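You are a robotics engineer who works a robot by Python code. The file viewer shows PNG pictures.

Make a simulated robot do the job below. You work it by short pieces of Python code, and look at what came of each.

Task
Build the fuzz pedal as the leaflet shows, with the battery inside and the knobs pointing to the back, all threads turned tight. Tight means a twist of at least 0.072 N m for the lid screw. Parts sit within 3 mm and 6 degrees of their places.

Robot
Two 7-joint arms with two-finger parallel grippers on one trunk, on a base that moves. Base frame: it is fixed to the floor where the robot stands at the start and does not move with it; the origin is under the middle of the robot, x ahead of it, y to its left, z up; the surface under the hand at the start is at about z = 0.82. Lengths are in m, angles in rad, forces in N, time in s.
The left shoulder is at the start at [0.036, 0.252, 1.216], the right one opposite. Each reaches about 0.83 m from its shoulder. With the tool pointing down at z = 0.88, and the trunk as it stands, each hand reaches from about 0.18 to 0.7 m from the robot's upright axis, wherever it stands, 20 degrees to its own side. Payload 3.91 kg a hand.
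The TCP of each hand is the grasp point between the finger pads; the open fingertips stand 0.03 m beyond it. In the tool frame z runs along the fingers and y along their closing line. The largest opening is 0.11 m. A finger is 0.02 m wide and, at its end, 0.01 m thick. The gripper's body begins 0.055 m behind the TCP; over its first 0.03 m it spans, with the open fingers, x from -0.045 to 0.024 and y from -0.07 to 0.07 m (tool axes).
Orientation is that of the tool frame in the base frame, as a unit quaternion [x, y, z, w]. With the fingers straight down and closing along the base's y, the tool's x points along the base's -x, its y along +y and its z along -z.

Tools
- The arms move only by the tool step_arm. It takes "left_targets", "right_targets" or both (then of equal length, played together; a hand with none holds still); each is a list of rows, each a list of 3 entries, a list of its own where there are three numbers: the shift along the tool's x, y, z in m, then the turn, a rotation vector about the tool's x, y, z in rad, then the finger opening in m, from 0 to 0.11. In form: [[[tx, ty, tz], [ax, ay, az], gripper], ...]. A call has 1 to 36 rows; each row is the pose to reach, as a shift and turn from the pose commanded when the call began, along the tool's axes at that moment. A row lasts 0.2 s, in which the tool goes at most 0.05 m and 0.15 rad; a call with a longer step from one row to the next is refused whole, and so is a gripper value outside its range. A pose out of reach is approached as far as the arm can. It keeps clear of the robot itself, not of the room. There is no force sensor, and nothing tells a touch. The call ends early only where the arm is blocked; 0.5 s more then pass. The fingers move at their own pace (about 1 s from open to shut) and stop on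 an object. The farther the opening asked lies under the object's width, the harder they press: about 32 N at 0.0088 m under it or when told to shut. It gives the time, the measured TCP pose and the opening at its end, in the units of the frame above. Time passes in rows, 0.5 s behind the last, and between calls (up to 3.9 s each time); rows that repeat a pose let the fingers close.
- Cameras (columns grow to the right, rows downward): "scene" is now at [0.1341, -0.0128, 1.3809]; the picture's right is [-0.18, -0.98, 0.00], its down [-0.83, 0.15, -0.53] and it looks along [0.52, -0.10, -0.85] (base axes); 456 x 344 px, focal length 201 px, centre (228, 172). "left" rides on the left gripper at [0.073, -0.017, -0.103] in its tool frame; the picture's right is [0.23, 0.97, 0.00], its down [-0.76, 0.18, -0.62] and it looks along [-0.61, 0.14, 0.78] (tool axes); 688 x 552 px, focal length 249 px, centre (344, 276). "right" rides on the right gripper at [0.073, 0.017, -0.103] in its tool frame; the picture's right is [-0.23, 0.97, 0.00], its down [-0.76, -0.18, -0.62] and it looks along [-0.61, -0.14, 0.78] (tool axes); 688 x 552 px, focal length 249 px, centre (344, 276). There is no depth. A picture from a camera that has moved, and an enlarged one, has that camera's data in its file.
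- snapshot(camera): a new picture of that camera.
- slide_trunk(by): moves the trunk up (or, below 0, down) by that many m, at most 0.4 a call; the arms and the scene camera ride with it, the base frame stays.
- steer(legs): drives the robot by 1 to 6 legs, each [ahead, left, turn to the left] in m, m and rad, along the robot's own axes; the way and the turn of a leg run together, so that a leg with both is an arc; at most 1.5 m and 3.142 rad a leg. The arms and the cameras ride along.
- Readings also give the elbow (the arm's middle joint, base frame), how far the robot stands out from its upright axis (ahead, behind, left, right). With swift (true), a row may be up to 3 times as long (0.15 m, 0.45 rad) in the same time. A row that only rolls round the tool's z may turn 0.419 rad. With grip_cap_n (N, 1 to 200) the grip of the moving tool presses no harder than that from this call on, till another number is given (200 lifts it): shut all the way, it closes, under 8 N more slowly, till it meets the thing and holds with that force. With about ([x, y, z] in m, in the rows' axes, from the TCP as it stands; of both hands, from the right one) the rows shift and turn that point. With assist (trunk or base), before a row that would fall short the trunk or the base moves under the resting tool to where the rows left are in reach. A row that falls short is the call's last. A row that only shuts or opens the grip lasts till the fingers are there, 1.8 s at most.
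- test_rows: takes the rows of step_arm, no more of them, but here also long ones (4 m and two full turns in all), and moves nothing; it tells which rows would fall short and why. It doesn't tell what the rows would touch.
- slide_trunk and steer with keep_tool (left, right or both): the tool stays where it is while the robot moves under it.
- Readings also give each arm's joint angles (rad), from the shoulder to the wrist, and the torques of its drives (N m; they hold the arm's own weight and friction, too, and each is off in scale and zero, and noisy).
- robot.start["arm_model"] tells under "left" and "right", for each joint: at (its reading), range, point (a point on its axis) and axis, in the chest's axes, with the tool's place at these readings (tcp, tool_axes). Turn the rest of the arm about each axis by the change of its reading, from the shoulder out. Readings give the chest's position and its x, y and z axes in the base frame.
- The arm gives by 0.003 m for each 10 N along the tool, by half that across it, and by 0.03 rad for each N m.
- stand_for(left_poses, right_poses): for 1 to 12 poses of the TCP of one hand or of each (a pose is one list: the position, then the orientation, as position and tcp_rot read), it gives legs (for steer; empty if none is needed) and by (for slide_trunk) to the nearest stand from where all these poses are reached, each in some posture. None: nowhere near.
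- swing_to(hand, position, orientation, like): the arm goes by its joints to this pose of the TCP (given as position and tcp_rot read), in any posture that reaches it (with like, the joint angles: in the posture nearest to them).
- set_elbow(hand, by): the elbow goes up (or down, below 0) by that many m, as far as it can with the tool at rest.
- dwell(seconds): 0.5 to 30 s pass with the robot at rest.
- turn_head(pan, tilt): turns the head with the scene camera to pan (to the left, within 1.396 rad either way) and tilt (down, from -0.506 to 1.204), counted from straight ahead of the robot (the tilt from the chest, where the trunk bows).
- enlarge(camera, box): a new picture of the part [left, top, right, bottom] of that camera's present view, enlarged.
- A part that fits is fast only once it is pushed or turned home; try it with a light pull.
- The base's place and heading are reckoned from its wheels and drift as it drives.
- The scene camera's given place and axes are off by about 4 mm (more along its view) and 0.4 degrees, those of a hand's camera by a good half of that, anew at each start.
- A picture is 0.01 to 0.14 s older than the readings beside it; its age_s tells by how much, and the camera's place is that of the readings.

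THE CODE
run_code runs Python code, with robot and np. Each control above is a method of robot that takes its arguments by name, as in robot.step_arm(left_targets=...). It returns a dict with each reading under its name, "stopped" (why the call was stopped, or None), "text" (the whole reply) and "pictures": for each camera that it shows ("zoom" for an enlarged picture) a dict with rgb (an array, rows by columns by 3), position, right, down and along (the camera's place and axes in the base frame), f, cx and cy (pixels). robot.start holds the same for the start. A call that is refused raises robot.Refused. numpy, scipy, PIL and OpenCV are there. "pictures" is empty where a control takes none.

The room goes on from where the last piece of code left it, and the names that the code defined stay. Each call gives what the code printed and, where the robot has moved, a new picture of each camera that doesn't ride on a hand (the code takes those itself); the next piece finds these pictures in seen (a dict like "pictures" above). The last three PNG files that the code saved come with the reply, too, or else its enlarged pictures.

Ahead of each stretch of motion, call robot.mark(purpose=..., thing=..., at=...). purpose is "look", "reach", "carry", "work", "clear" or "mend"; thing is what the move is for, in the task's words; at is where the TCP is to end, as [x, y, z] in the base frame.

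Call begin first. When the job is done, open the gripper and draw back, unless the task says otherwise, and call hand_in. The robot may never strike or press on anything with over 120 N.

Request:
begin()

```text
The code runs in /workdir/runs/start0.
time_s: 0.0
left_position: [0.4947, 0.0373, 1.1649]
left_tcp_rot: [0.0, 1.0, 0.0, 0.0]
left_grip_width: 0.11
left_joint angles: [2.574, 0.124, -2.196, 1.421, 2.377, -1.288, 0.944]
left_joint torques: [11.61, 2.87, 8.24, -6.67, 0.13, -0.01, 0.23]
left_elbow: [0.2996, 0.2682, 1.4165]
right_position: [0.3882, -0.3135, 1.1287]
right_tcp_rot: [0.0, 1.0, 0.0, 0.0]
right_grip_width: 0.11
right_joint angles: [-0.15, 2.262, 0.504, 2.1, 2.096, -1.236, 0.766]
right_joint torques: [11.77, 7.8, 6.16, -4.52, 0.02, 0.16, 0.03]
right_elbow: [0.1578, -0.4995, 1.4055]
trunk travel left (down, up): [-0.471, 0.044]
robot x, y, heading: [0.001, -0.0008, -0.002]
stands out: [0.546, 0.28, 0.344, 0.58]
chest position: [0.0181, -0.0008, 1.2217]
chest axes: [[0.956, 0.0, -0.2932], [0.0, 1.0, 0.0], [0.2932, 0.0, 0.956]]
head pan, tilt: [-0.183, 1.009]
at 0 s; pictures: scene
```

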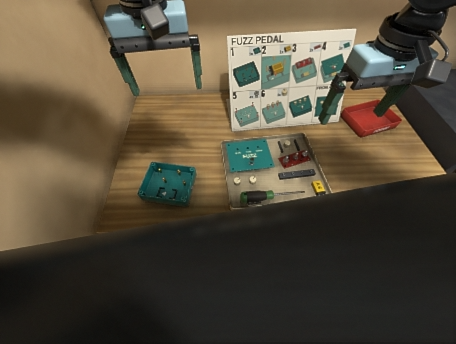

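```python
import numpy as np
from PIL import Image
print(robot.start.keys())
print(robot.start['arm_model'])
p=robot.start['pictures']['scene']
print({k:v for k,v in p.items() if k!='rgb'})
r=robot.enlarge(camera='scene',box=[222,25,362,135])
r=robot.enlarge(camera='scene',box=[215,125,335,215])
r=robot.enlarge(camera='scene',box=[125,150,210,215])
```

```text
dict_keys(['stopped', 'text', 'time_s', 'left_position', 'left_tcp_rot', 'left_grip_width', 'left_joint angles', 'left_joint torques', 'left_elbow', 'right_position', 'right_tcp_rot', 'right_grip_width', 'right_joint angles', 'right_joint torques', 'right_elbow', 'trunk travel left (down, up)', 'robot x, y, heading', 'stands out', 'chest position', 'chest axes', 'head pan, tilt', 'pictures', 'arm_model'])
{'left': {'at': [2.57471, 0.12479, -2.1951, 1.42157, 2.37749, -1.28788, 0.94387], 'range': [[-1.15192, 2.96706], [-0.40143, 2.56563], [-2.56563, 2.56563], [0.03491, 2.51327], [-2.86234, 2.86234], [-2.00713, 2.00713], [-3.00197, 3.00197]], 'point': [[0.02, 0.182, 0.0], [0.02, 0.252, 0.0], [0.0732, 0.2644, 0.0836], [0.2138, 0.2693, 0.2717], [0.2881, 0.2001, 0.2875], [0.4177, 0.0377, 0.2663], [0.4338, 0.0376, 0.2137]], 'axis': [[0.0, -1.0, 0.0], [-0.8436, 0.0, 0.537], [-0.5328, -0.1244, -0.837], [0.6454, 0.58, -0.4971], [-0.6204, 0.7776, 0.1017], [-0.7742, -0.5867, -0.2373], [-0.2932, 0.0001, 0.9561]], 'slides': [False, False, False, False, False, False, False], 'tcp': [0.4734, 0.0376, 0.0846], 'tool_axes': [[-0.9561, 0.0, -0.2932], [0.0, 1.0, -0.0001], [0.2932, -0.0001, -0.9561]]}, 'right': {'at': [-0.15062, 2.2623, 0.5037, 2.09963, 2.09579, -1.23587, 0.7662], 'range': [[-1.15192, 2.96706], [-0.40143, 2.56563], [-2.56563, 2.56563], [0.03491, 2.51327], [-2.86234, 2.86234], [-2.00713, 2.00713], [-3.00197, 3.00197]],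 'point': [[0.02, -0.182, 0.0], [0.02, -0.252, 0.0], [0.0296, -0.3289, 0.0629], [0.0795, -0.4991, 0.2169], [0.1694, -0.4501, 0.2256], [0.3256, -0.3134, 0.2017], [0.3417, -0.3134, 0.1492]], 'axis': [[0.0, -1.0, 0.0], [-0.9887, 0.0, 0.15], [0.0957, -0.7703, 0.6304], [-0.376, 0.5585, 0.7395], [0.7475, 0.6544, -0.1141], [0.6623, -0.7211, 0.2035], [0.2937, 0.0, -0.9559]], 'slides': [False, False, False, False, False, False, False], 'tcp': [0.3814, -0.3134, 0.0201], 'tool_axes': [[-0.9559, 0.0007, -0.2937], [0.0006, 1.0, 0.0002], [0.2937, 0.0, -0.9559]]}}
{'position': array([ 0.1341, -0.0128,  1.3809]), 'right': array([-0.1831, -0.9831,  0.    ]), 'down': array([-0.8316,  0.1549, -0.5334]), 'along': array([ 0.5244, -0.0976, -0.8459]), 'f': 201.3, 'cx': 228.0, 'cy': 172.0, 'age_s': 0.02}
at 0 s; pictures: 002_zoom.png, 003_zoom.png, 004_zoom.png
```

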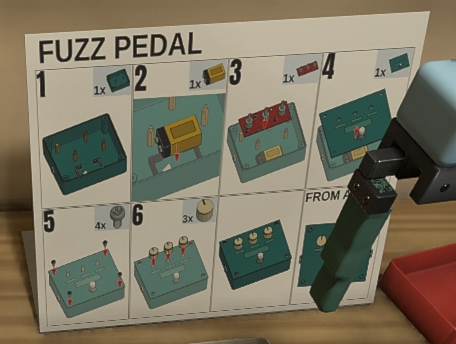

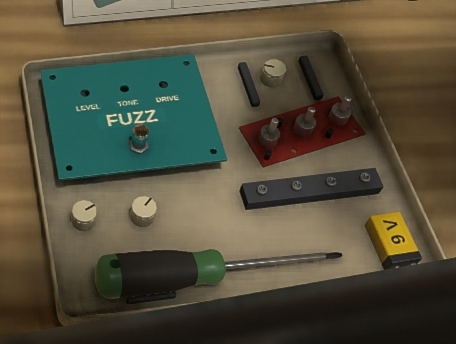

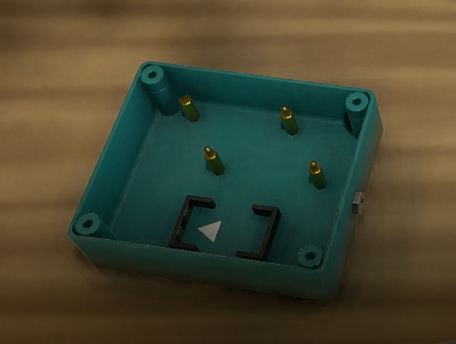

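```python
import cv2, os
def save(p,name,scale=1):
    im=p['rgb']
    if scale!=1: im=cv2.resize(im,None,fx=scale,fy=scale,interpolation=cv2.INTER_CUBIC)
    Image.fromarray(im).save(name)
def zoom(cam,box,name=None,scale=2):
    r=robot.enlarge(camera=cam,box=box); p=r['pictures']['zoom']
    if name: save(p,name,scale)
    return p
z1=zoom('scene',[228,42,292,92],'z1.png')
z2=zoom('scene',[286,38,352,88],'z2.png')
z3=zoom('scene',[228,84,292,134],'z3.png')
```

```text
at 0 s; pictures: z1.png, z2.png, z3.png
```

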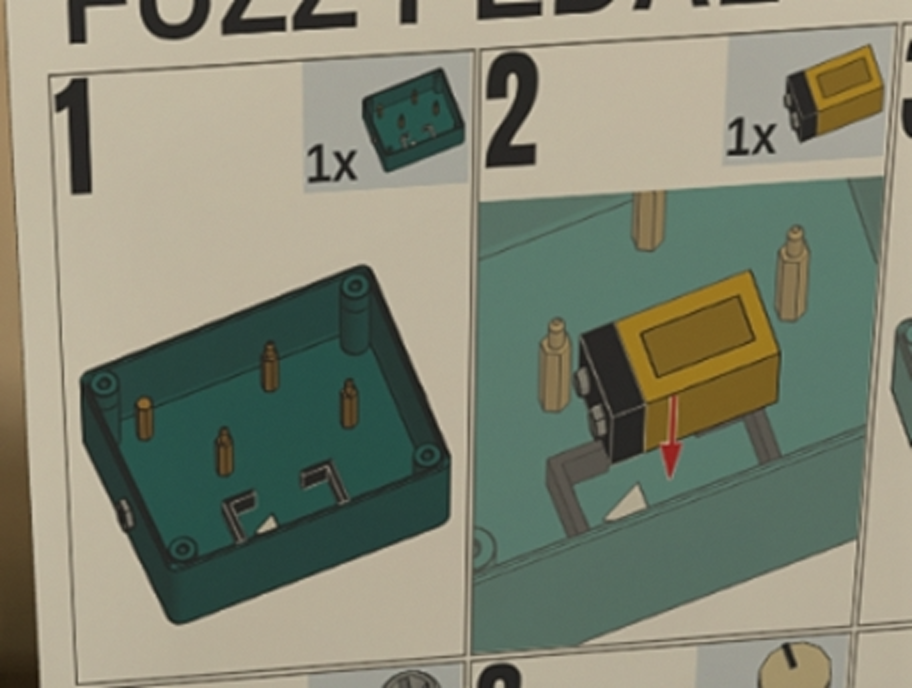

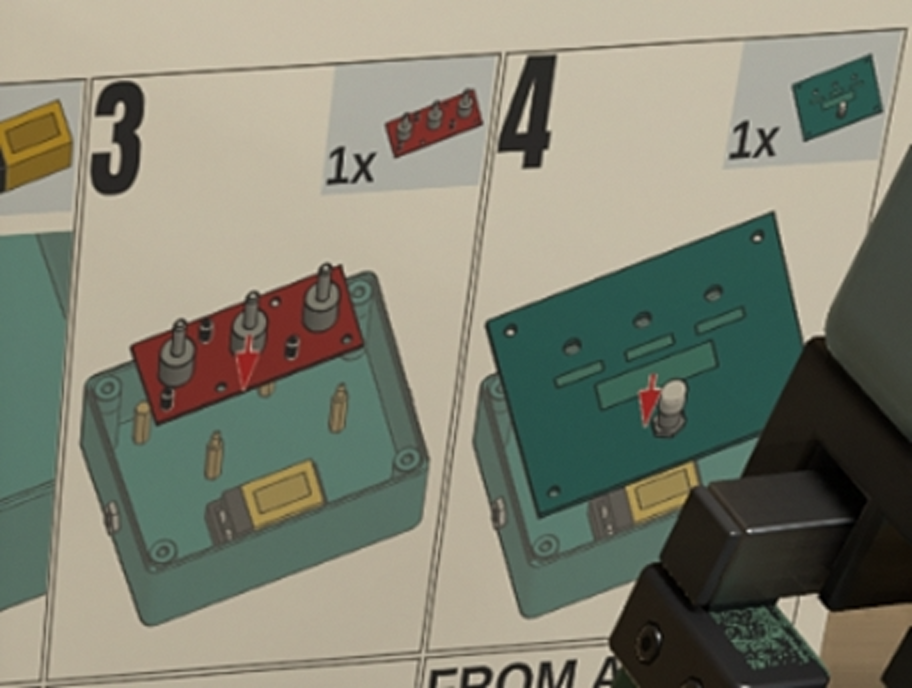

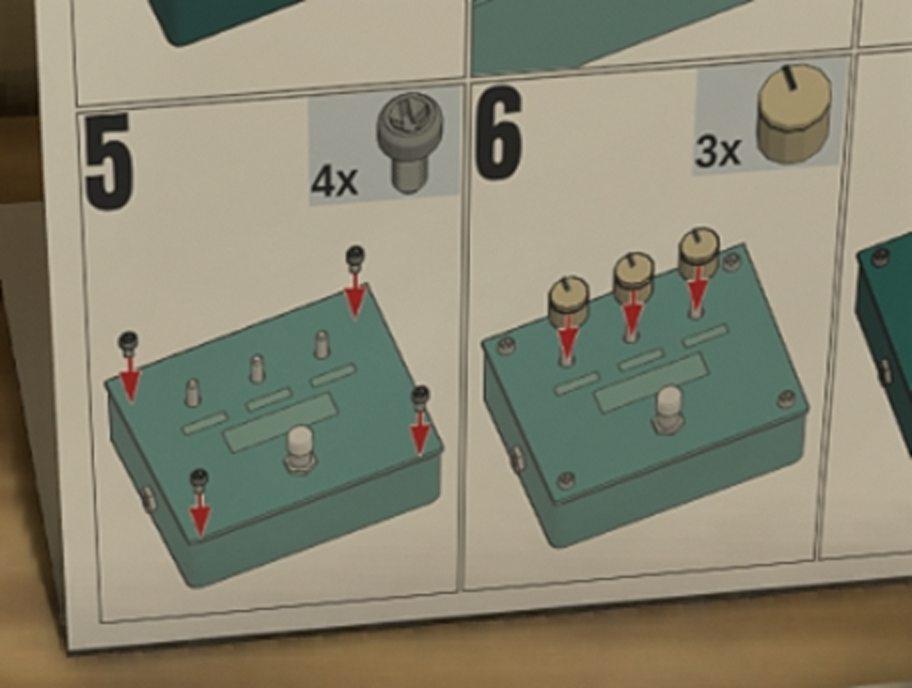

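```python
z4=zoom('scene',[284,80,348,130],'z4.png')
pl=robot.snapshot(camera='left')['pictures']['left']; save(pl,'l.png',1.5)
pr=robot.snapshot(camera='right')['pictures']['right']; save(pr,'r.png',1.5)
print({k:v for k,v in pl.items() if k!='rgb'})
print({k:v for k,v in pr.items() if k!='rgb'})
```

```text
{'position': array([0.4219, 0.0206, 1.2655]), 'right': array([-2.264e-01,  9.740e-01, -5.000e-04]), 'down': array([0.7617, 0.1774, 0.6231]), 'along': array([ 0.607 ,  0.1407, -0.7821]), 'f': 248.7, 'cx': 344.0, 'cy': 276.0, 'age_s': 0.019}
{'position': array([ 0.3157, -0.2971,  1.2327]), 'right': array([ 2.279e-01,  9.737e-01, -2.000e-04]), 'down': array([ 0.7619, -0.1781,  0.6228]), 'along': array([ 0.6064, -0.1421, -0.7824]), 'f': 248.7, 'cx': 344.0, 'cy': 276.0, 'age_s': 0.018}
at 0 s; pictures: z4.png, l.png, r.png
```

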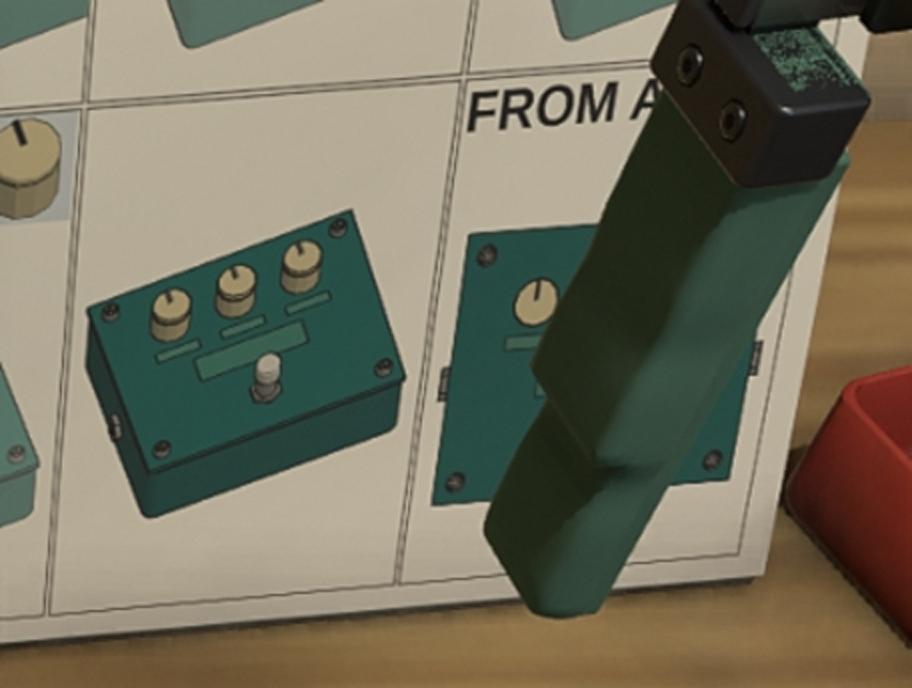

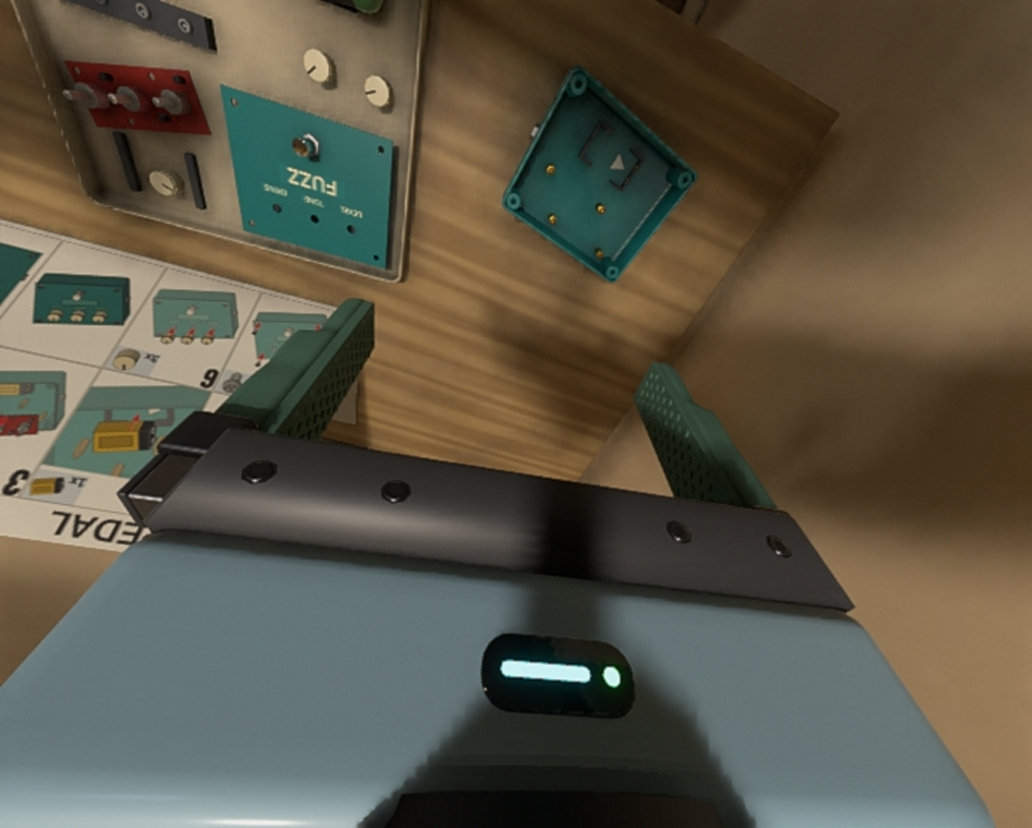

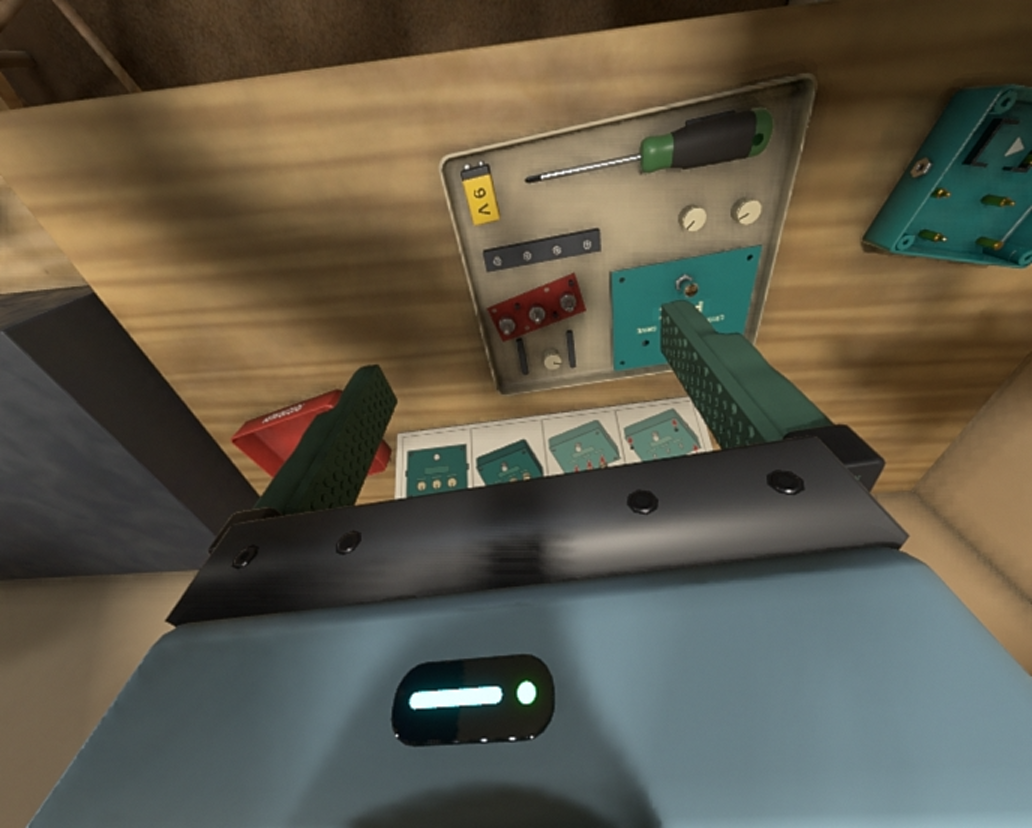

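```python
def camd(p): return {k:v for k,v in p.items() if k!='rgb'}
a=zoom('right',[295,90,410,182],'a.png',1.5); print(camd(a),a['rgb'].shape)
b=zoom('right',[310,170,425,262],'b.png',1.5)
c=zoom('right',[405,55,545,167],'c.png',1.5)
```

```text
{'position': array([ 0.3157, -0.2971,  1.2327]), 'right': array([ 2.279e-01,  9.737e-01, -2.000e-04]), 'down': array([ 0.7619, -0.1781,  0.6228]), 'along': array([ 0.6064, -0.1421, -0.7824]), 'f': 1488.0, 'cx': 293.1, 'cy': 1113.6, 'age_s': 0.018} (552, 688, 3)
at 0 s; pictures: a.png, b.png, c.png
```

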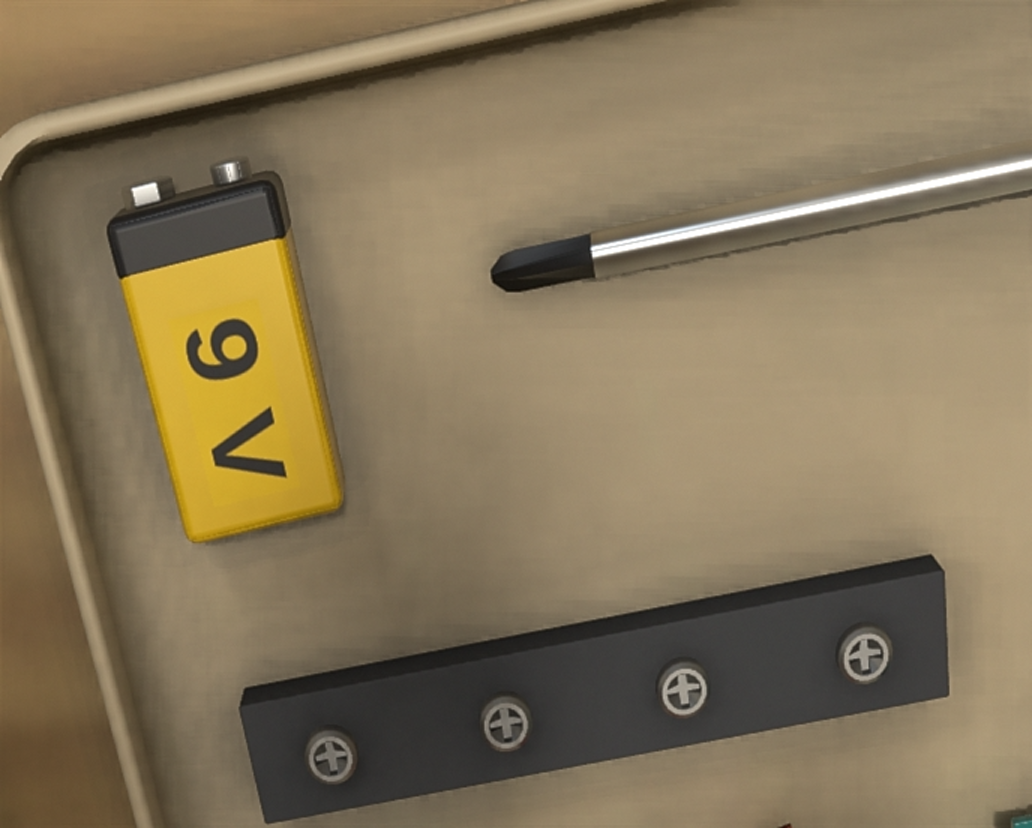

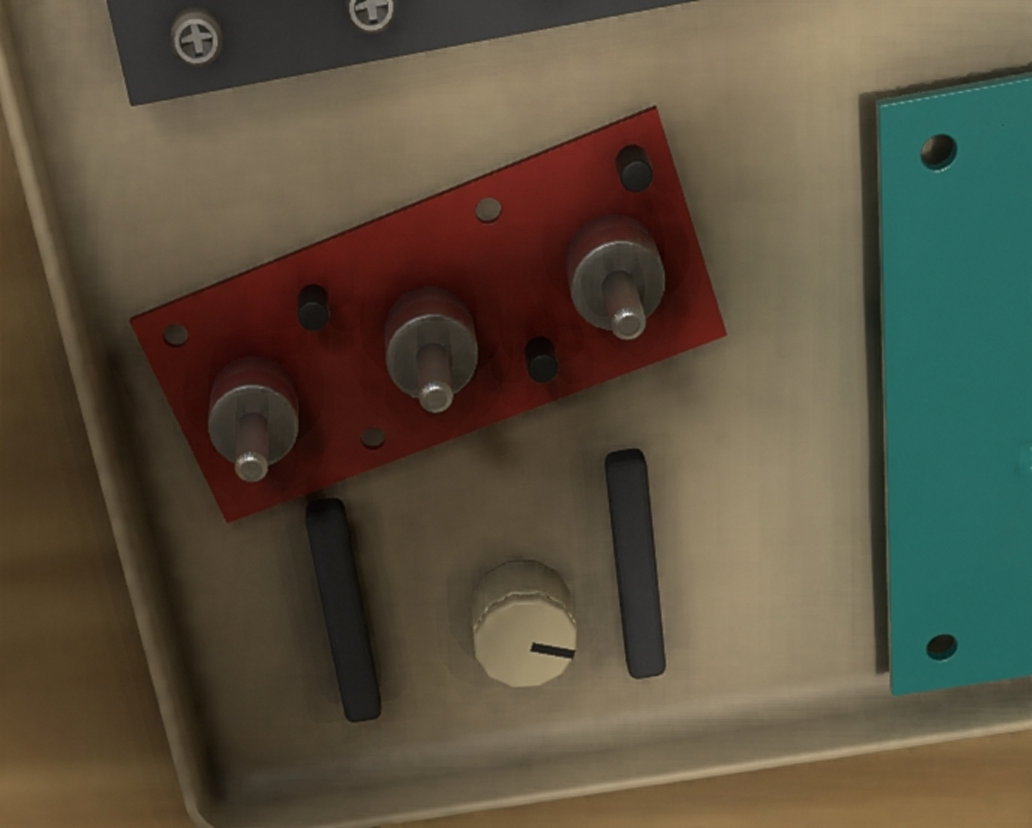

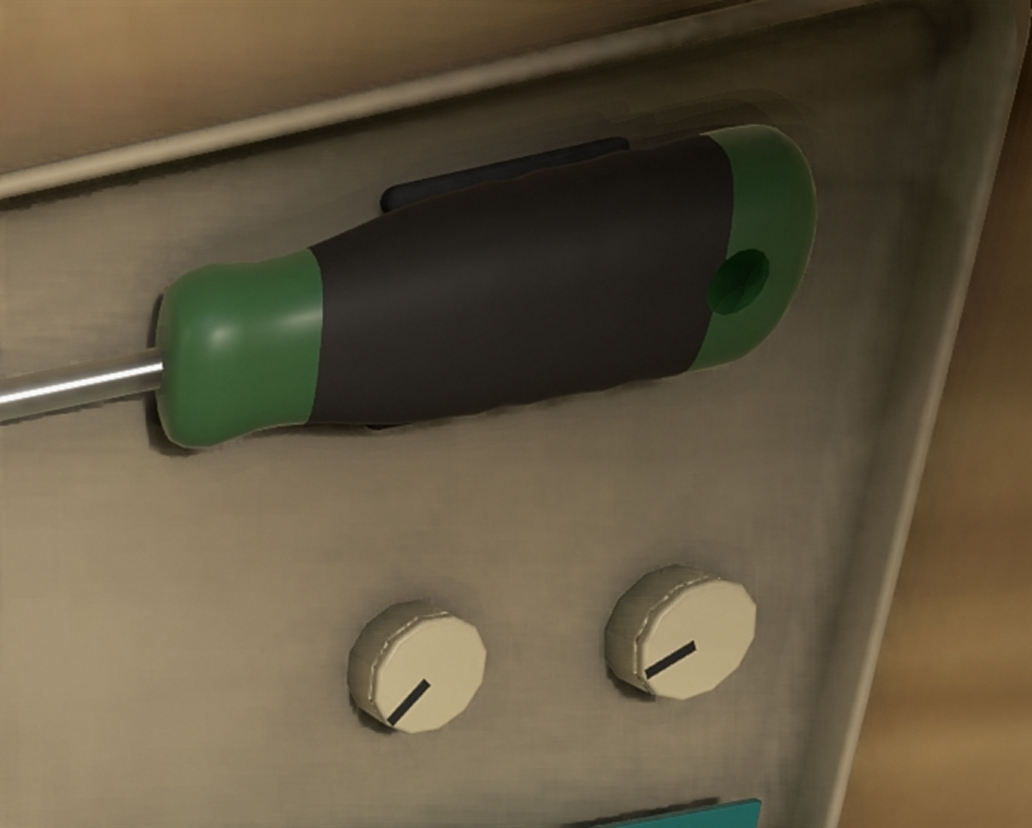

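```python
from scipy.spatial.transform import Rotation as Rot
from scipy.optimize import least_squares
import pickle, time
np.set_printoptions(precision=4,suppress=True,linewidth=160)
def Rc(p):
    M=np.array([p['right'],p['down'],p['along']],float).T
    U,S,Vt=np.linalg.svd(M); return U@Vt
def proj(p,X):
    X=np.asarray(X,float); c=(X-np.asarray(p['position']))@Rc(p)
    return np.stack([p['cx']+p['f']*c[...,0]/c[...,2],p['cy']+p['f']*c[...,1]/c[...,2]],-1)
def ray(p,uv):
    uv=np.asarray(uv,float)
    d=np.stack([(uv[...,0]-p['cx'])/p['f'],(uv[...,1]-p['cy'])/p['f'],np.ones(uv.shape[:-1])],-1)@Rc(p).T
    return d/np.linalg.norm(d,axis=-1,keepdims=True)
def onz(p,uv,z):
    d=ray(p,uv); o=np.asarray(p['position']); t=(z-o[2])/d[...,2]; return o+d*np.asarray(t)[...,None]
def tri(obs):
    A=np.zeros((3,3));b=np.zeros(3)
    for p,uv in obs:
        d=ray(p,uv);M=np.eye(3)-np.outer(d,d);A+=M;b+=M@p['position']
    X=np.linalg.solve(A,b)
    res=[np.linalg.norm(np.cross(X-p['position'],ray(p,uv))) for p,uv in obs]
    return X,np.array(res)
SZ={'scene':(456,344),'left':(688,552),'right':(688,552)}
def mosaic(cam,box=None,k=6):
    W,H=SZ[cam]
    if box is None: box=[0,0,W,H]
    base=robot.snapshot(camera=cam)['pictures'][cam]
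    l,t,r_,b_=[int(round(v)) for v in box]
    l=max(l,0);t=max(t,0);r_=min(r_,W);b_=min(b_,H)
    out=np.zeros(((b_-t)*k,(r_-l)*k,3),np.uint8)
    P=dict(base);P['f']=base['f']*k;P['cx']=(base['cx']-l)*k;P['cy']=(base['cy']-t)*k
    tw,th=int(np.ceil(W/k)),int(np.ceil(H/k))
    sx,sy=tw-4,th-4
    for y in range(t,b_,sy):
        for x in range(l,r_,sx):
            x0=int(np.clip(x-2,0,W-tw));y0=int(np.clip(y-2,0,H-th))
            z=robot.enlarge(camera=cam,box=[x0,y0,x0+tw,y0+th])['pictures']['zoom']
            s=z['f']/P['f']
            xs=(x-l)*k;ys=(y-t)*k;xe=min(xs+sx*k,out.shape[1]);ye=min(ys+sy*k,out.shape[0])
            # pixel centres at +0.5
            M=np.array([[s,0,(xs+0.5-P['cx'])*s+z['cx']-0.5],[0,s,(ys+0.5-P['cy'])*s+z['cy']-0.5]])
            out[ys:ye,xs:xe]=cv2.warpAffine(z['rgb'],M,(xe-xs,ye-ys),flags=cv2.INTER_CUBIC|cv2.WARP_INVERSE_MAP,borderMode=cv2.BORDER_REPLICATE)
    P['rgb']=out;P['cam']=cam
    return P
t0=time.time()
S0=mosaic('scene',[100,20,420,230]);print(time.time()-t0)
L0=mosaic('left',[0,0,520,290]);R0=mosaic('right',[150,30,688,340]);print(time.time()-t0)
save(S0,'s.png',0.7);save(L0,'l.png',0.45);save(R0,'r.png',0.45)
print(robot.snapshot(camera='scene')['text'])
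```

```text
10.753385543823242
45.257025718688965
taken
at 0 s; pictures: s.png, l.png, r.png
```

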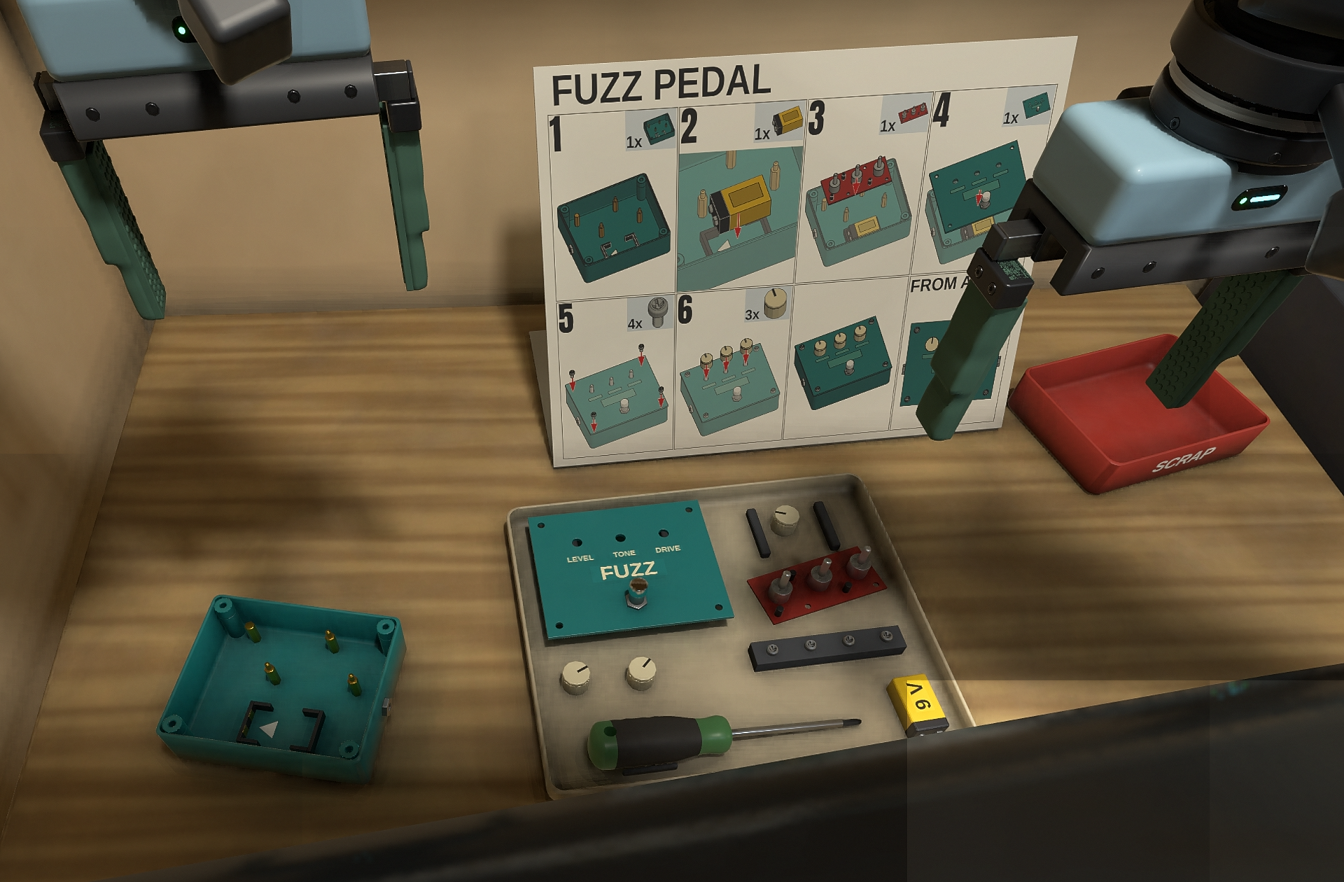

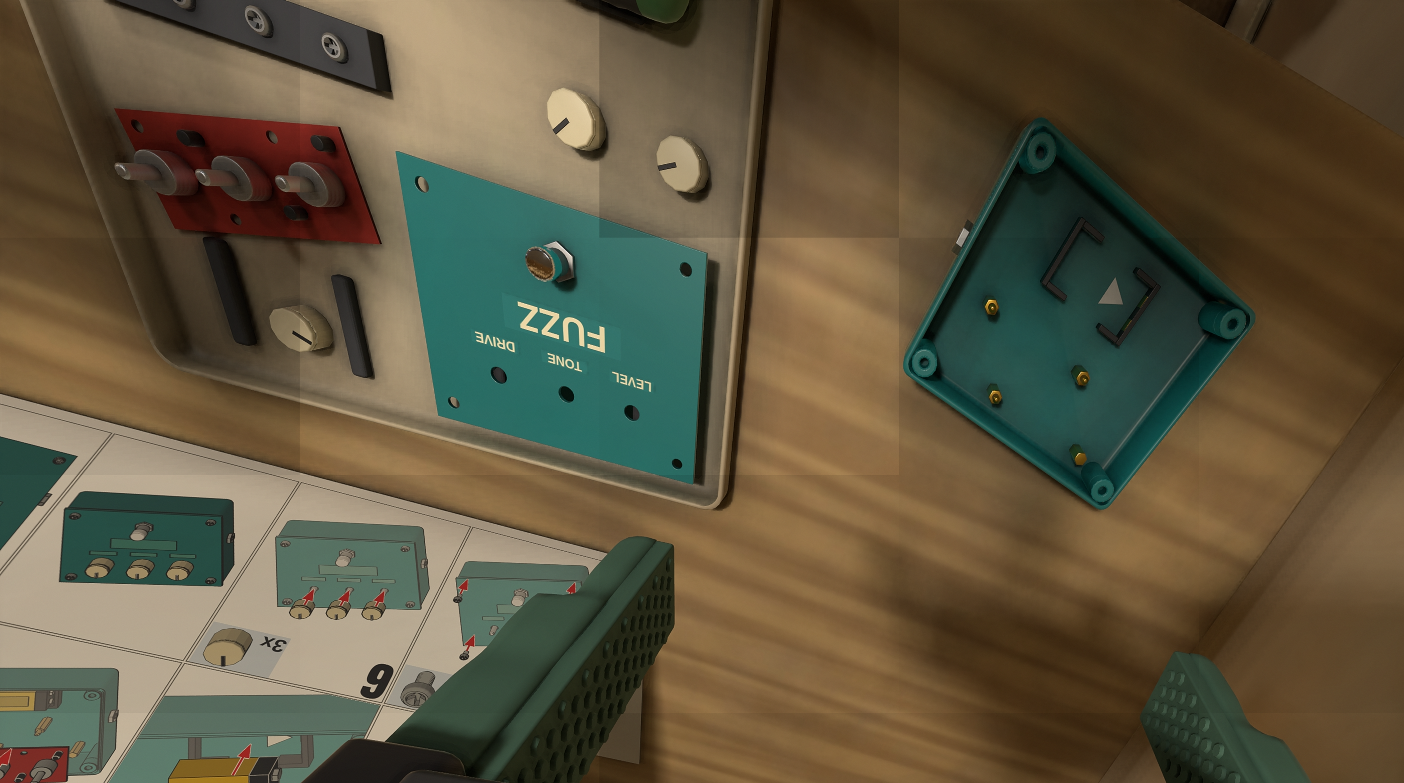

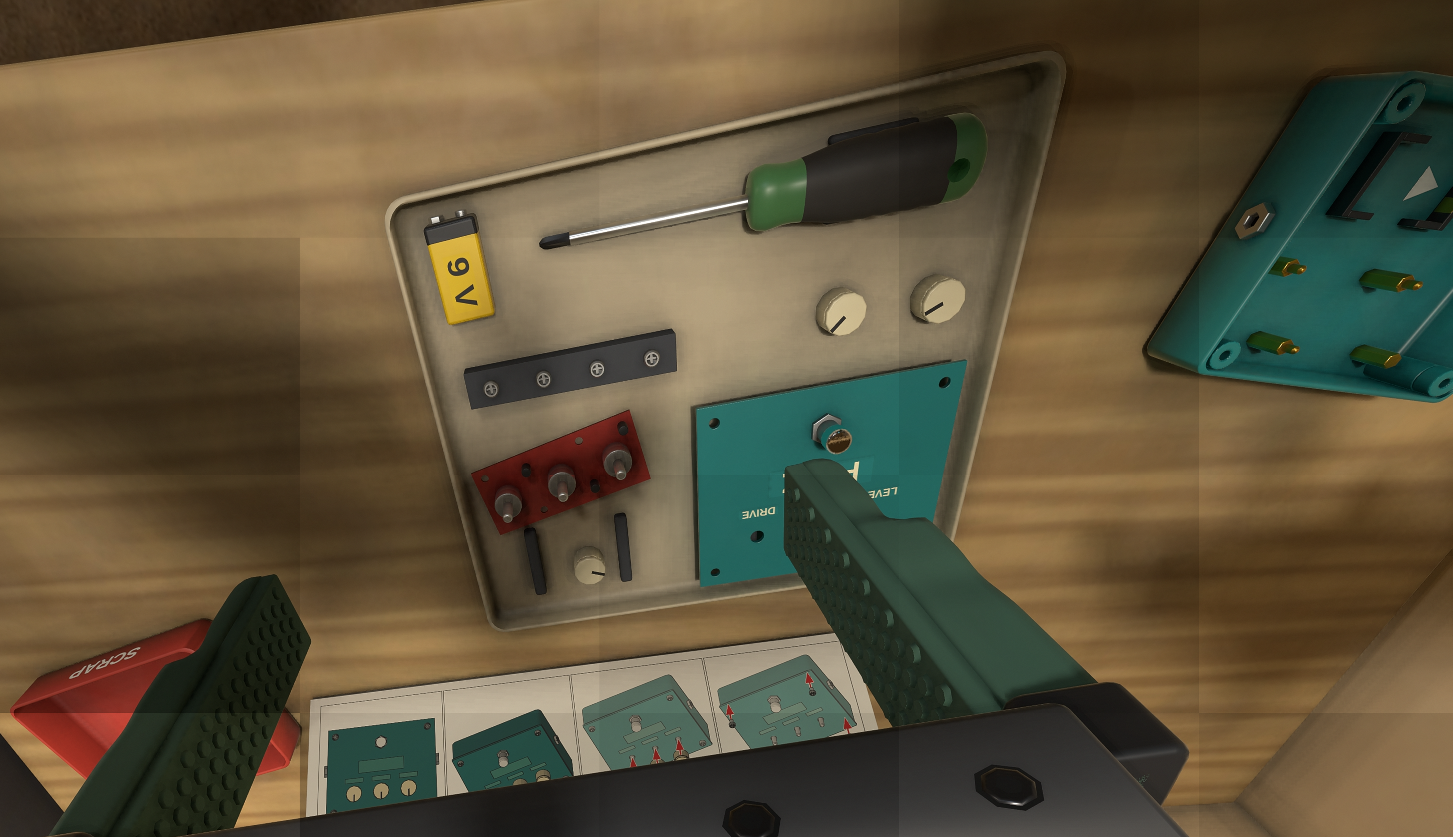

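```python
pickle.dump((S0,L0,R0),open('start.pkl','wb'))
F={
'lidLB':dict(S=(541,525),L=(677,464)),'lidRB':dict(S=(689,510),L=(454,402),R=(715,572)),
'lidLF':dict(S=(559,626),L=(686,269),R=(944,382)),'lidRF':dict(S=(719,607),L=(422,184),R=(714,423)),
'lidpL':dict(S=(577,542),L=(632,412)),'lidpM':dict(S=(620,538),L=(566,394)),'lidpR':dict(S=(664,533),L=(499,375),R=(757,536)),
'sw':dict(S=(639,585),L=(540,264),R=(839,440)),
'boxLB':dict(S=(223,605),L=(1102,490),R=(1443,383)),'boxRB':dict(S=(386,628),L=(923,362),R=(1225,354)),
'boxLF':dict(S=(172,723),L=(1232,323)),'boxRF':dict(S=(349,749),L=(1041,151),R=(1406,104)),
'pegRF':dict(S=(353,676),L=(992,307),R=(1303,268)),'pegRB':dict(S=(330,631),L=(995,398),R=(1297,349)),'pegLF':dict(S=(268,663),L=(1083,379),R=(1419,286)),
'sup':dict(S=(249,624),L=(1080,458),R=(1393,360)),
'scr1':dict(S=(773,648),L=(334,48),R=(652,359)),'scr2':dict(S=(811,644),L=(258,21),R=(597,370)),'scr3':dict(S=(850,639),R=(543,380)),'scr4':dict(S=(888,635),R=(491,390)),
'shL':dict(S=(787,573),L=(281,183),R=(621,475)),'shM':dict(S=(828,560),L=(201,177),R=(563,497)),'shR':dict(S=(869,548),L=(120,170),R=(508,518)),
'phLF':dict(S=(808,606),L=(272,136),R=(579,440)),'phRF':dict(S=(880,585),L=(138,126),R=(485,478)),'phRB':dict(L=(236,219),R=(544,509)),
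'kn1':dict(S=(576,673),L=(680,166),R=(943,300)),'kn2':dict(S=(642,668),L=(571,119),R=(845,314)),'kn3':dict(S=(786,516),L=(292,329),R=(590,569)),
'sdtip':dict(S=(862,721),R=(539,245)),
}
V={'S':(S0,0.7),'L':(L0,0.45),'R':(R0,0.45)}
X0={}
for n,o in F.items():
    X,res=tri([(V[k][0],np.array(uv)/V[k][1]) for k,uv in o.items()]);X0[n]=X
    print(n,X,res*1000)
```

```text
lidLB [ 0.5702 -0.0976  0.8499] [0.911 0.911]
lidRB [ 0.5688 -0.2242  0.8426] [2.1522 1.8366 1.8361]
lidLF [ 0.4744 -0.0945  0.8442] [1.8586 1.5996 1.2455]
lidRF [ 0.469  -0.2193  0.8433] [2.1443 1.5297 1.3363]
lidpL [ 0.5467 -0.1222  0.851 ] [0.7036 0.7036]
lidpM [ 0.5456 -0.1577  0.8499] [1.1572 1.1572]
lidpR [ 0.548  -0.1966  0.8433] [1.8469 1.6119 1.4515]
sw [ 0.4854 -0.1575  0.8659] [1.8847 1.3401 0.9848]
boxLB [0.5255 0.1496 0.8644] [1.6146 1.9154 1.6335]
boxRB [0.4842 0.0329 0.8637] [1.6562 1.5231 1.1811]
boxLF [0.4307 0.1813 0.8676] [1.6107 1.6107]
boxRF [0.3911 0.0657 0.8655] [1.3932 1.3179 0.8288]
pegRF [0.453  0.0614 0.8555] [0.7447 0.7804 0.8224]
pegRB [0.4935 0.075  0.8566] [0.9933 1.1314 1.0414]
pegLF [0.4738 0.1195 0.857 ] [1.714  1.7536 1.3054]
sup [0.5146 0.1345 0.85  ] [1.9299 1.9074 1.1946]
scr1 [ 0.4281 -0.2496  0.8388] [2.077  1.2531 1.3253]
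scr2 [ 0.4268 -0.2798  0.838 ] [2.3429 1.5226 1.5462]
scr3 [ 0.4278 -0.3113  0.8334] [1.3666 1.3666]
scr4 [ 0.4264 -0.3416  0.8329] [1.208 1.208]
shL [ 0.4823 -0.2762  0.8557] [2.6375 1.727  1.6365]
shM [ 0.4883 -0.3119  0.8558] [2.6713 1.5953 1.6633]
shR [ 0.4938 -0.3474  0.856 ] [2.2069 1.3371 1.4769]
phLF [ 0.4681 -0.2966  0.8252] [2.5568 1.5241 1.5697]
phRF [ 0.4784 -0.3601  0.8243] [0.7976 0.8202 0.8602]
phRB [ 0.5073 -0.3283  0.8246] [0.8991 0.8991]
kn1 [ 0.4335 -0.099   0.84  ] [1.747  1.0311 0.9059]
kn2 [ 0.4285 -0.1482  0.8403] [2.1696 1.3923 1.2178]
kn3 [ 0.5512 -0.3049  0.8379] [3.0692 1.8732 1.77  ]
sdtip [ 0.3646 -0.2994  0.8224] [1.5303 1.5303]
at 0 s; pictures: none, as the robot has not moved
```

```python
print(robot.start['text'])
for k in ['left_position','left_tcp_rot','right_position','right_tcp_rot','left_joint angles']: print(k,repr(robot.start[k]))
r=robot.snapshot(camera='left');print(r.keys()); print(repr(list(r['pictures']['left']['position'])))
print([m for m in dir(robot) if not m.startswith('_')])
def ortho(p,c,half,res=0.0001,z=None,yaw=0.0):
    # plan view: up = +x (turned by yaw), left = +y
    c=np.array(c,float)
    if z is not None: c[2]=z
    hx,hy=(half,half) if np.isscalar(half) else half
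    n=int(round(2*hx/res));m=int(round(2*hy/res))
    i=(np.arange(n)+0.5-n/2)*res;j=(np.arange(m)+0.5-m/2)*res
    ex=np.array([np.cos(yaw),np.sin(yaw),0]);ey=np.array([-np.sin(yaw),np.cos(yaw),0])
    X=c-i[:,None,None]*ex-j[None,:,None]*ey
    uv=proj(p,X).astype(np.float32)-0.5
    return cv2.remap(p['rgb'],uv[...,0],uv[...,1],cv2.INTER_CUBIC)
def gridim(im,c,res,step=0.01,lab=True):
    im=im.copy();n,m=im.shape[:2]
    ov=im.copy()
    for x in np.arange(np.ceil((c[0]-n/2*res)/step),np.floor((c[0]+n/2*res)/step)+1)*step:
        i=int(round(n/2-(x-c[0])/res-0.5));cv2.line(ov,(0,i),(m,i),(255,255,255),1)
        if lab: cv2.putText(im,'%.3f'%x,(2,i-2),0,0.4,(255,255,0),1);cv2.putText(ov,'%.3f'%x,(2,i-2),0,0.4,(255,255,0),1)
    for y in np.arange(np.ceil((c[1]-m/2*res)/step),np.floor((c[1]+m/2*res)/step)+1)*step:
        j=int(round(m/2-(y-c[1])/res-0.5));cv2.line(ov,(j,0),(j,n),(255,255,255),1)
        if lab: cv2.putText(im,'%.3f'%y,(j+2,12),0,0.4,(255,255,0),1);cv2.putText(ov,'%.3f'%y,(j+2,12),0,0.4,(255,255,0),1)
    return cv2.addWeighted(im,0.75,ov,0.25,0)
def bright(im,g=0.7):
    return (255*(im/255.)**g).astype(np.uint8)
c=np.array([0.458,0.107,0.83])
Image.fromarray(gridim(bright(ortho(L0,c,(0.085,0.095),0.00016)),c,0.00016)).save('a.png')
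c=np.array([0.46,-0.23,0.835])
Image.fromarray(gridim(bright(ortho(R0,c,(0.145,0.175),0.00026)),c,0.00026,0.02)).save('b.png')
```

```text
time_s: 0.0
left_position: [0.4947, 0.0373, 1.1649]
left_tcp_rot: [0.0, 1.0, 0.0, 0.0]
left_grip_width: 0.11
left_joint angles: [2.574, 0.124, -2.196, 1.421, 2.377, -1.288, 0.944]
left_joint torques: [11.61, 2.87, 8.24, -6.67, 0.13, -0.01, 0.23]
left_elbow: [0.2996, 0.2682, 1.4165]
right_position: [0.3882, -0.3135, 1.1287]
right_tcp_rot: [0.0, 1.0, 0.0, 0.0]
right_grip_width: 0.11
right_joint angles: [-0.15, 2.262, 0.504, 2.1, 2.096, -1.236, 0.766]
right_joint torques: [11.77, 7.8, 6.16, -4.52, 0.02, 0.16, 0.03]
right_elbow: [0.1578, -0.4995, 1.4055]
trunk travel left (down, up): [-0.471, 0.044]
robot x, y, heading: [0.001, -0.0008, -0.002]
stands out: [0.546, 0.28, 0.344, 0.58]
chest position: [0.0181, -0.0008, 1.2217]
chest axes: [[0.956, 0.0, -0.2932], [0.0, 1.0, 0.0], [0.2932, 0.0, 0.956]]
head pan, tilt: [-0.183, 1.009]
left_position [0.4947, 0.0373, 1.1649]
left_tcp_rot [0.0, 1.0, 0.0, 0.0]
right_position [0.3882, -0.3135, 1.1287]
right_tcp_rot [0.0, 1.0, 0.0, 0.0]
left_joint angles [2.574, 0.124, -2.196, 1.421, 2.377, -1.288, 0.944]
dict_keys(['stopped', 'text', 'taken', 'pictures'])
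[np.float64(0.4219), np.float64(0.0206), np.float64(1.2655)]
['Refused', 'start']
at 0 s; pictures: a.png, b.png
```

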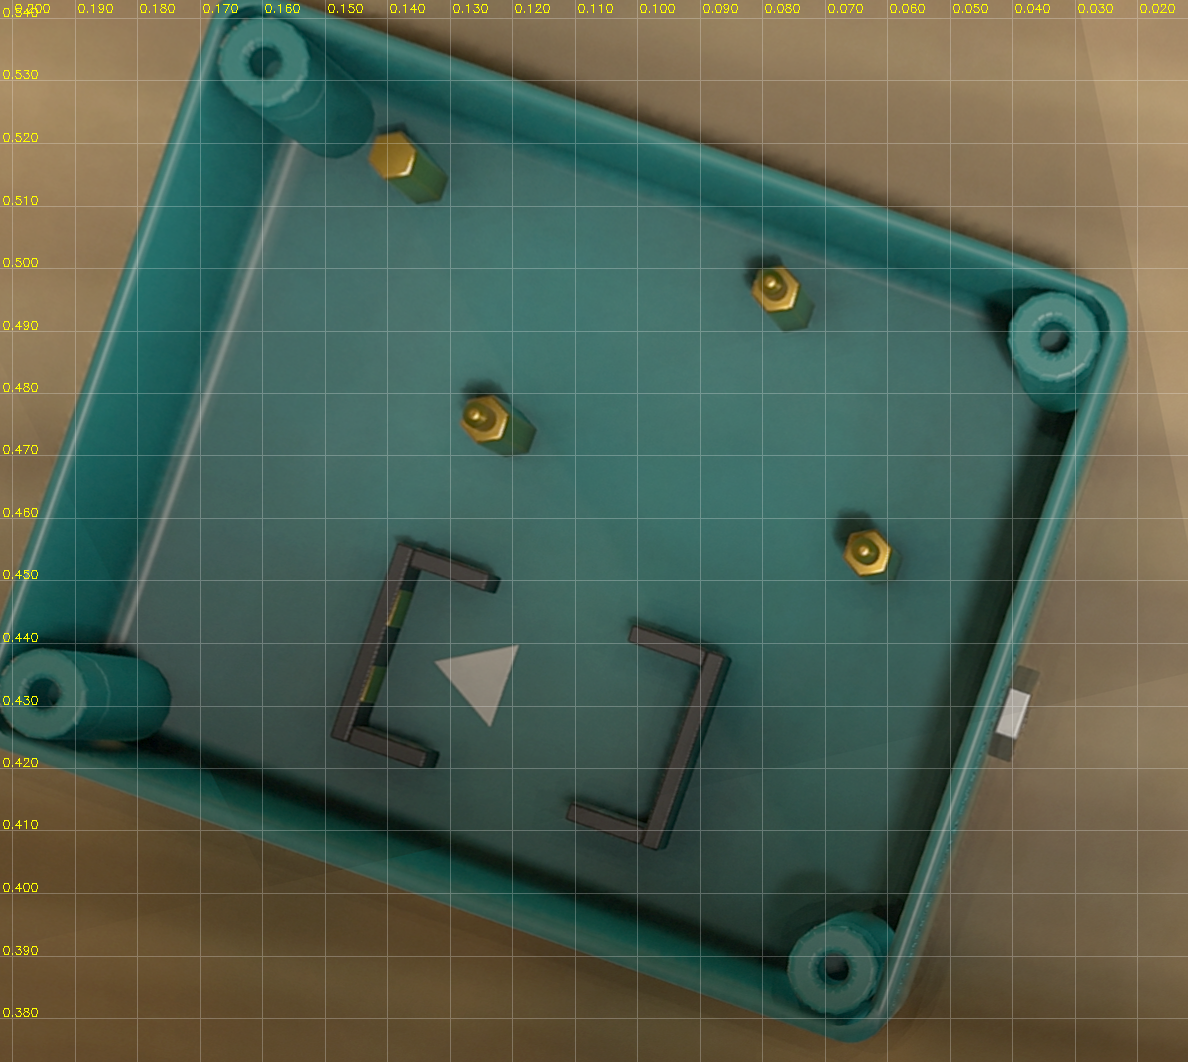

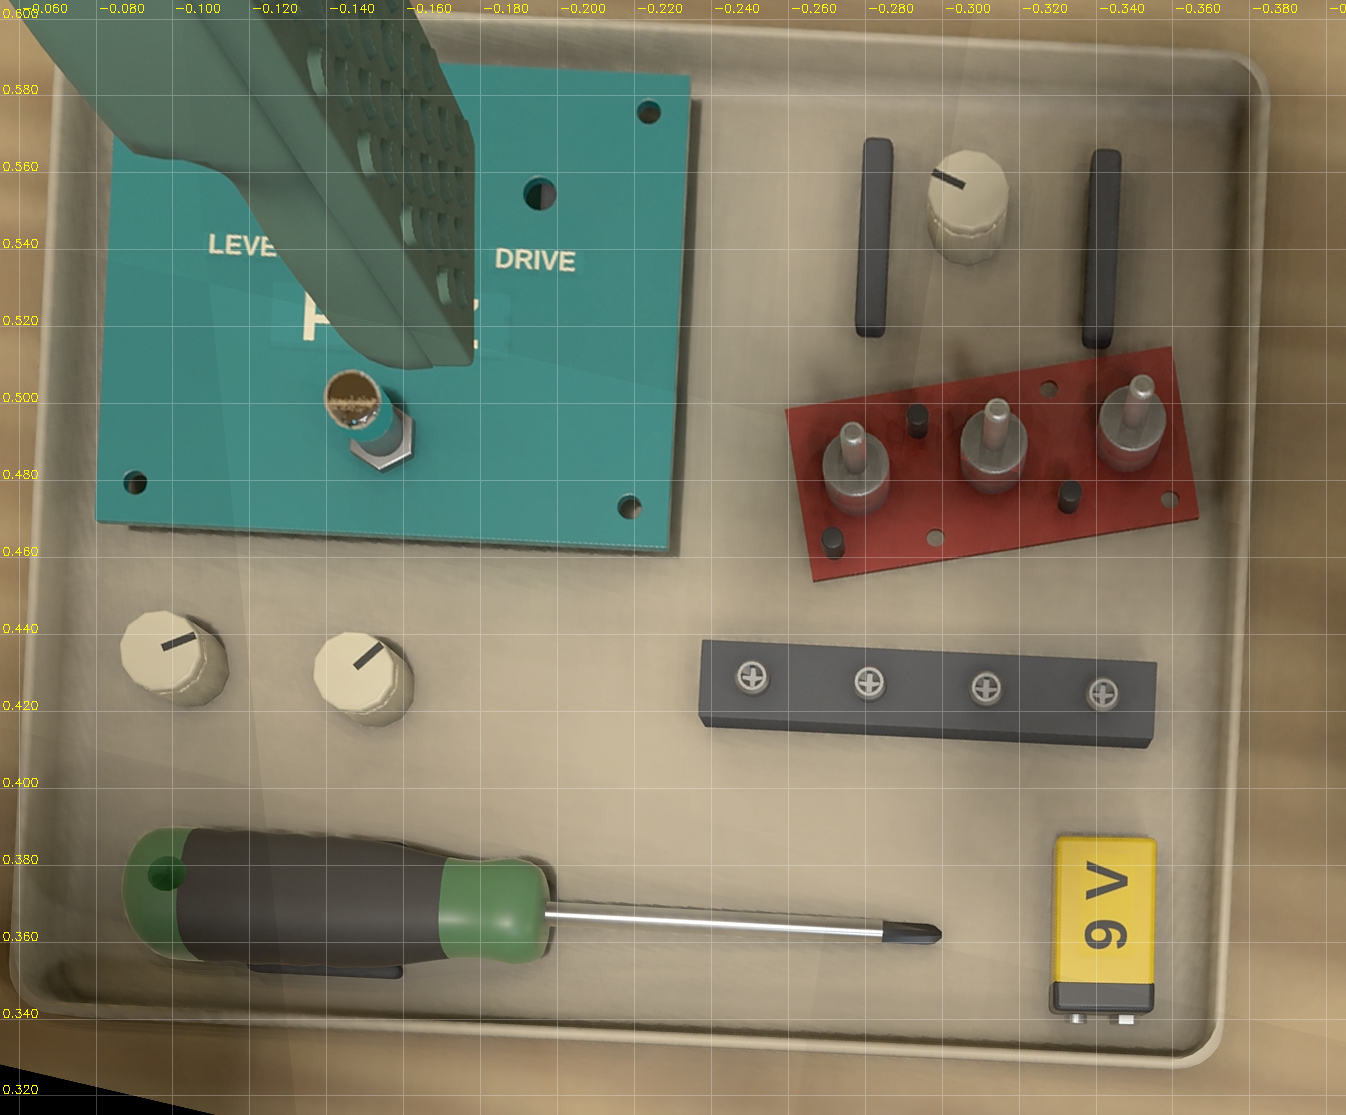

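```python
def planeview(p,c,eu,ev,hu,hv,res):
    # eu: picture right, ev: picture down
    m=int(round(2*hu/res));n=int(round(2*hv/res))
    j=(np.arange(m)+0.5-m/2)*res;i=(np.arange(n)+0.5-n/2)*res
    X=np.array(c,float)+i[:,None,None]*np.array(ev,float)+j[None,:,None]*np.array(eu,float)
    uv=proj(p,X).astype(np.float32)-0.5
    return cv2.remap(p['rgb'],uv[...,0],uv[...,1],cv2.INTER_CUBIC)
def grid0(im,res,step=0.01,lab=True,alpha=0.25):
    im=np.ascontiguousarray(im).copy();n,m=im.shape[:2];ov=im.copy()
    for k in range(-60,61):
        j=int(round(m/2+k*step/res-0.5));i=int(round(n/2+k*step/res-0.5))
        if 0<=j<m:
            cv2.line(ov,(j,0),(j,n),(255,255,255) if k else (255,0,0),1)
            if lab:
                for q in (im,ov): cv2.putText(q,'%g'%round(k*step*1000,1),(j+2,12),0,0.4,(255,255,0),1)
        if 0<=i<n:
            cv2.line(ov,(0,i),(m,i),(255,255,255) if k else (255,0,0),1)
            if lab:
                for q in (im,ov): cv2.putText(q,'%g'%round(k*step*1000,1),(2,i-2),0,0.4,(255,255,0),1)
    return cv2.addWeighted(im,1-alpha,ov,alpha,0)
L0f=mosaic('left',[60,180,600,420])
c=np.array([0.4947-0.01,0.0373,1.1649])
Image.fromarray(grid0(bright(planeview(L0f,c,[0,-1,0],[0,0,-1],0.09,0.05,0.00014)),0.00014,0.005)).save('a.png')
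Image.fromarray(grid0(bright(planeview(S0,c,[0,-1,0],[0,0,-1],0.09,0.06,0.00014)),0.00014,0.005)).save('b.png')
for uv in [(150,320),(80,560),(10,830),(540,305),(1190,285),(1344,490)]:
    print(uv,onz(S0,np.array(uv)/0.7,0.82))
for uv in [(838,112),(583,478),(700,25)]:
    print(uv,onz(pl,np.array(uv)/1.5,0.82))
for uv in [(555,466),(1003,430)]: print('leaflet',onz(S0,np.array(uv)/0.7,0.82))
for uv in [(0,112),(780,8),(90,287),(255,505)]: print('R',onz(pr,np.array(uv)/1.5,0.82))
save(robot.snapshot(camera='scene')['pictures']['scene'],'c.png',2.5)
```

```text
(150, 320) [0.9354 0.2435 0.82  ]
(80, 560) [0.6275 0.2831 0.82  ]
(10, 830) [0.3953 0.3069 0.82  ]
(540, 305) [ 0.8858 -0.1553  0.82  ]
(1190, 285) [ 0.792 -0.842  0.82 ]
(1344, 490) [ 0.5037 -0.805   0.82  ]
(838, 112) [0.3509 0.3106 0.82  ]
(583, 478) [0.8817 0.2489 0.82  ]
(700, 25) [0.3289 0.1563 0.82  ]
leaflet [ 0.6593 -0.1265  0.82  ]
leaflet [ 0.6276 -0.5443  0.82  ]
R [ 0.2112 -0.7286  0.82  ]
R [ 0.2983 -0.0877  0.82  ]
R [ 0.3517 -0.7925  0.82  ]
R [ 0.73   -0.8646  0.82  ]
at 0 s; pictures: a.png, b.png, c.png
```

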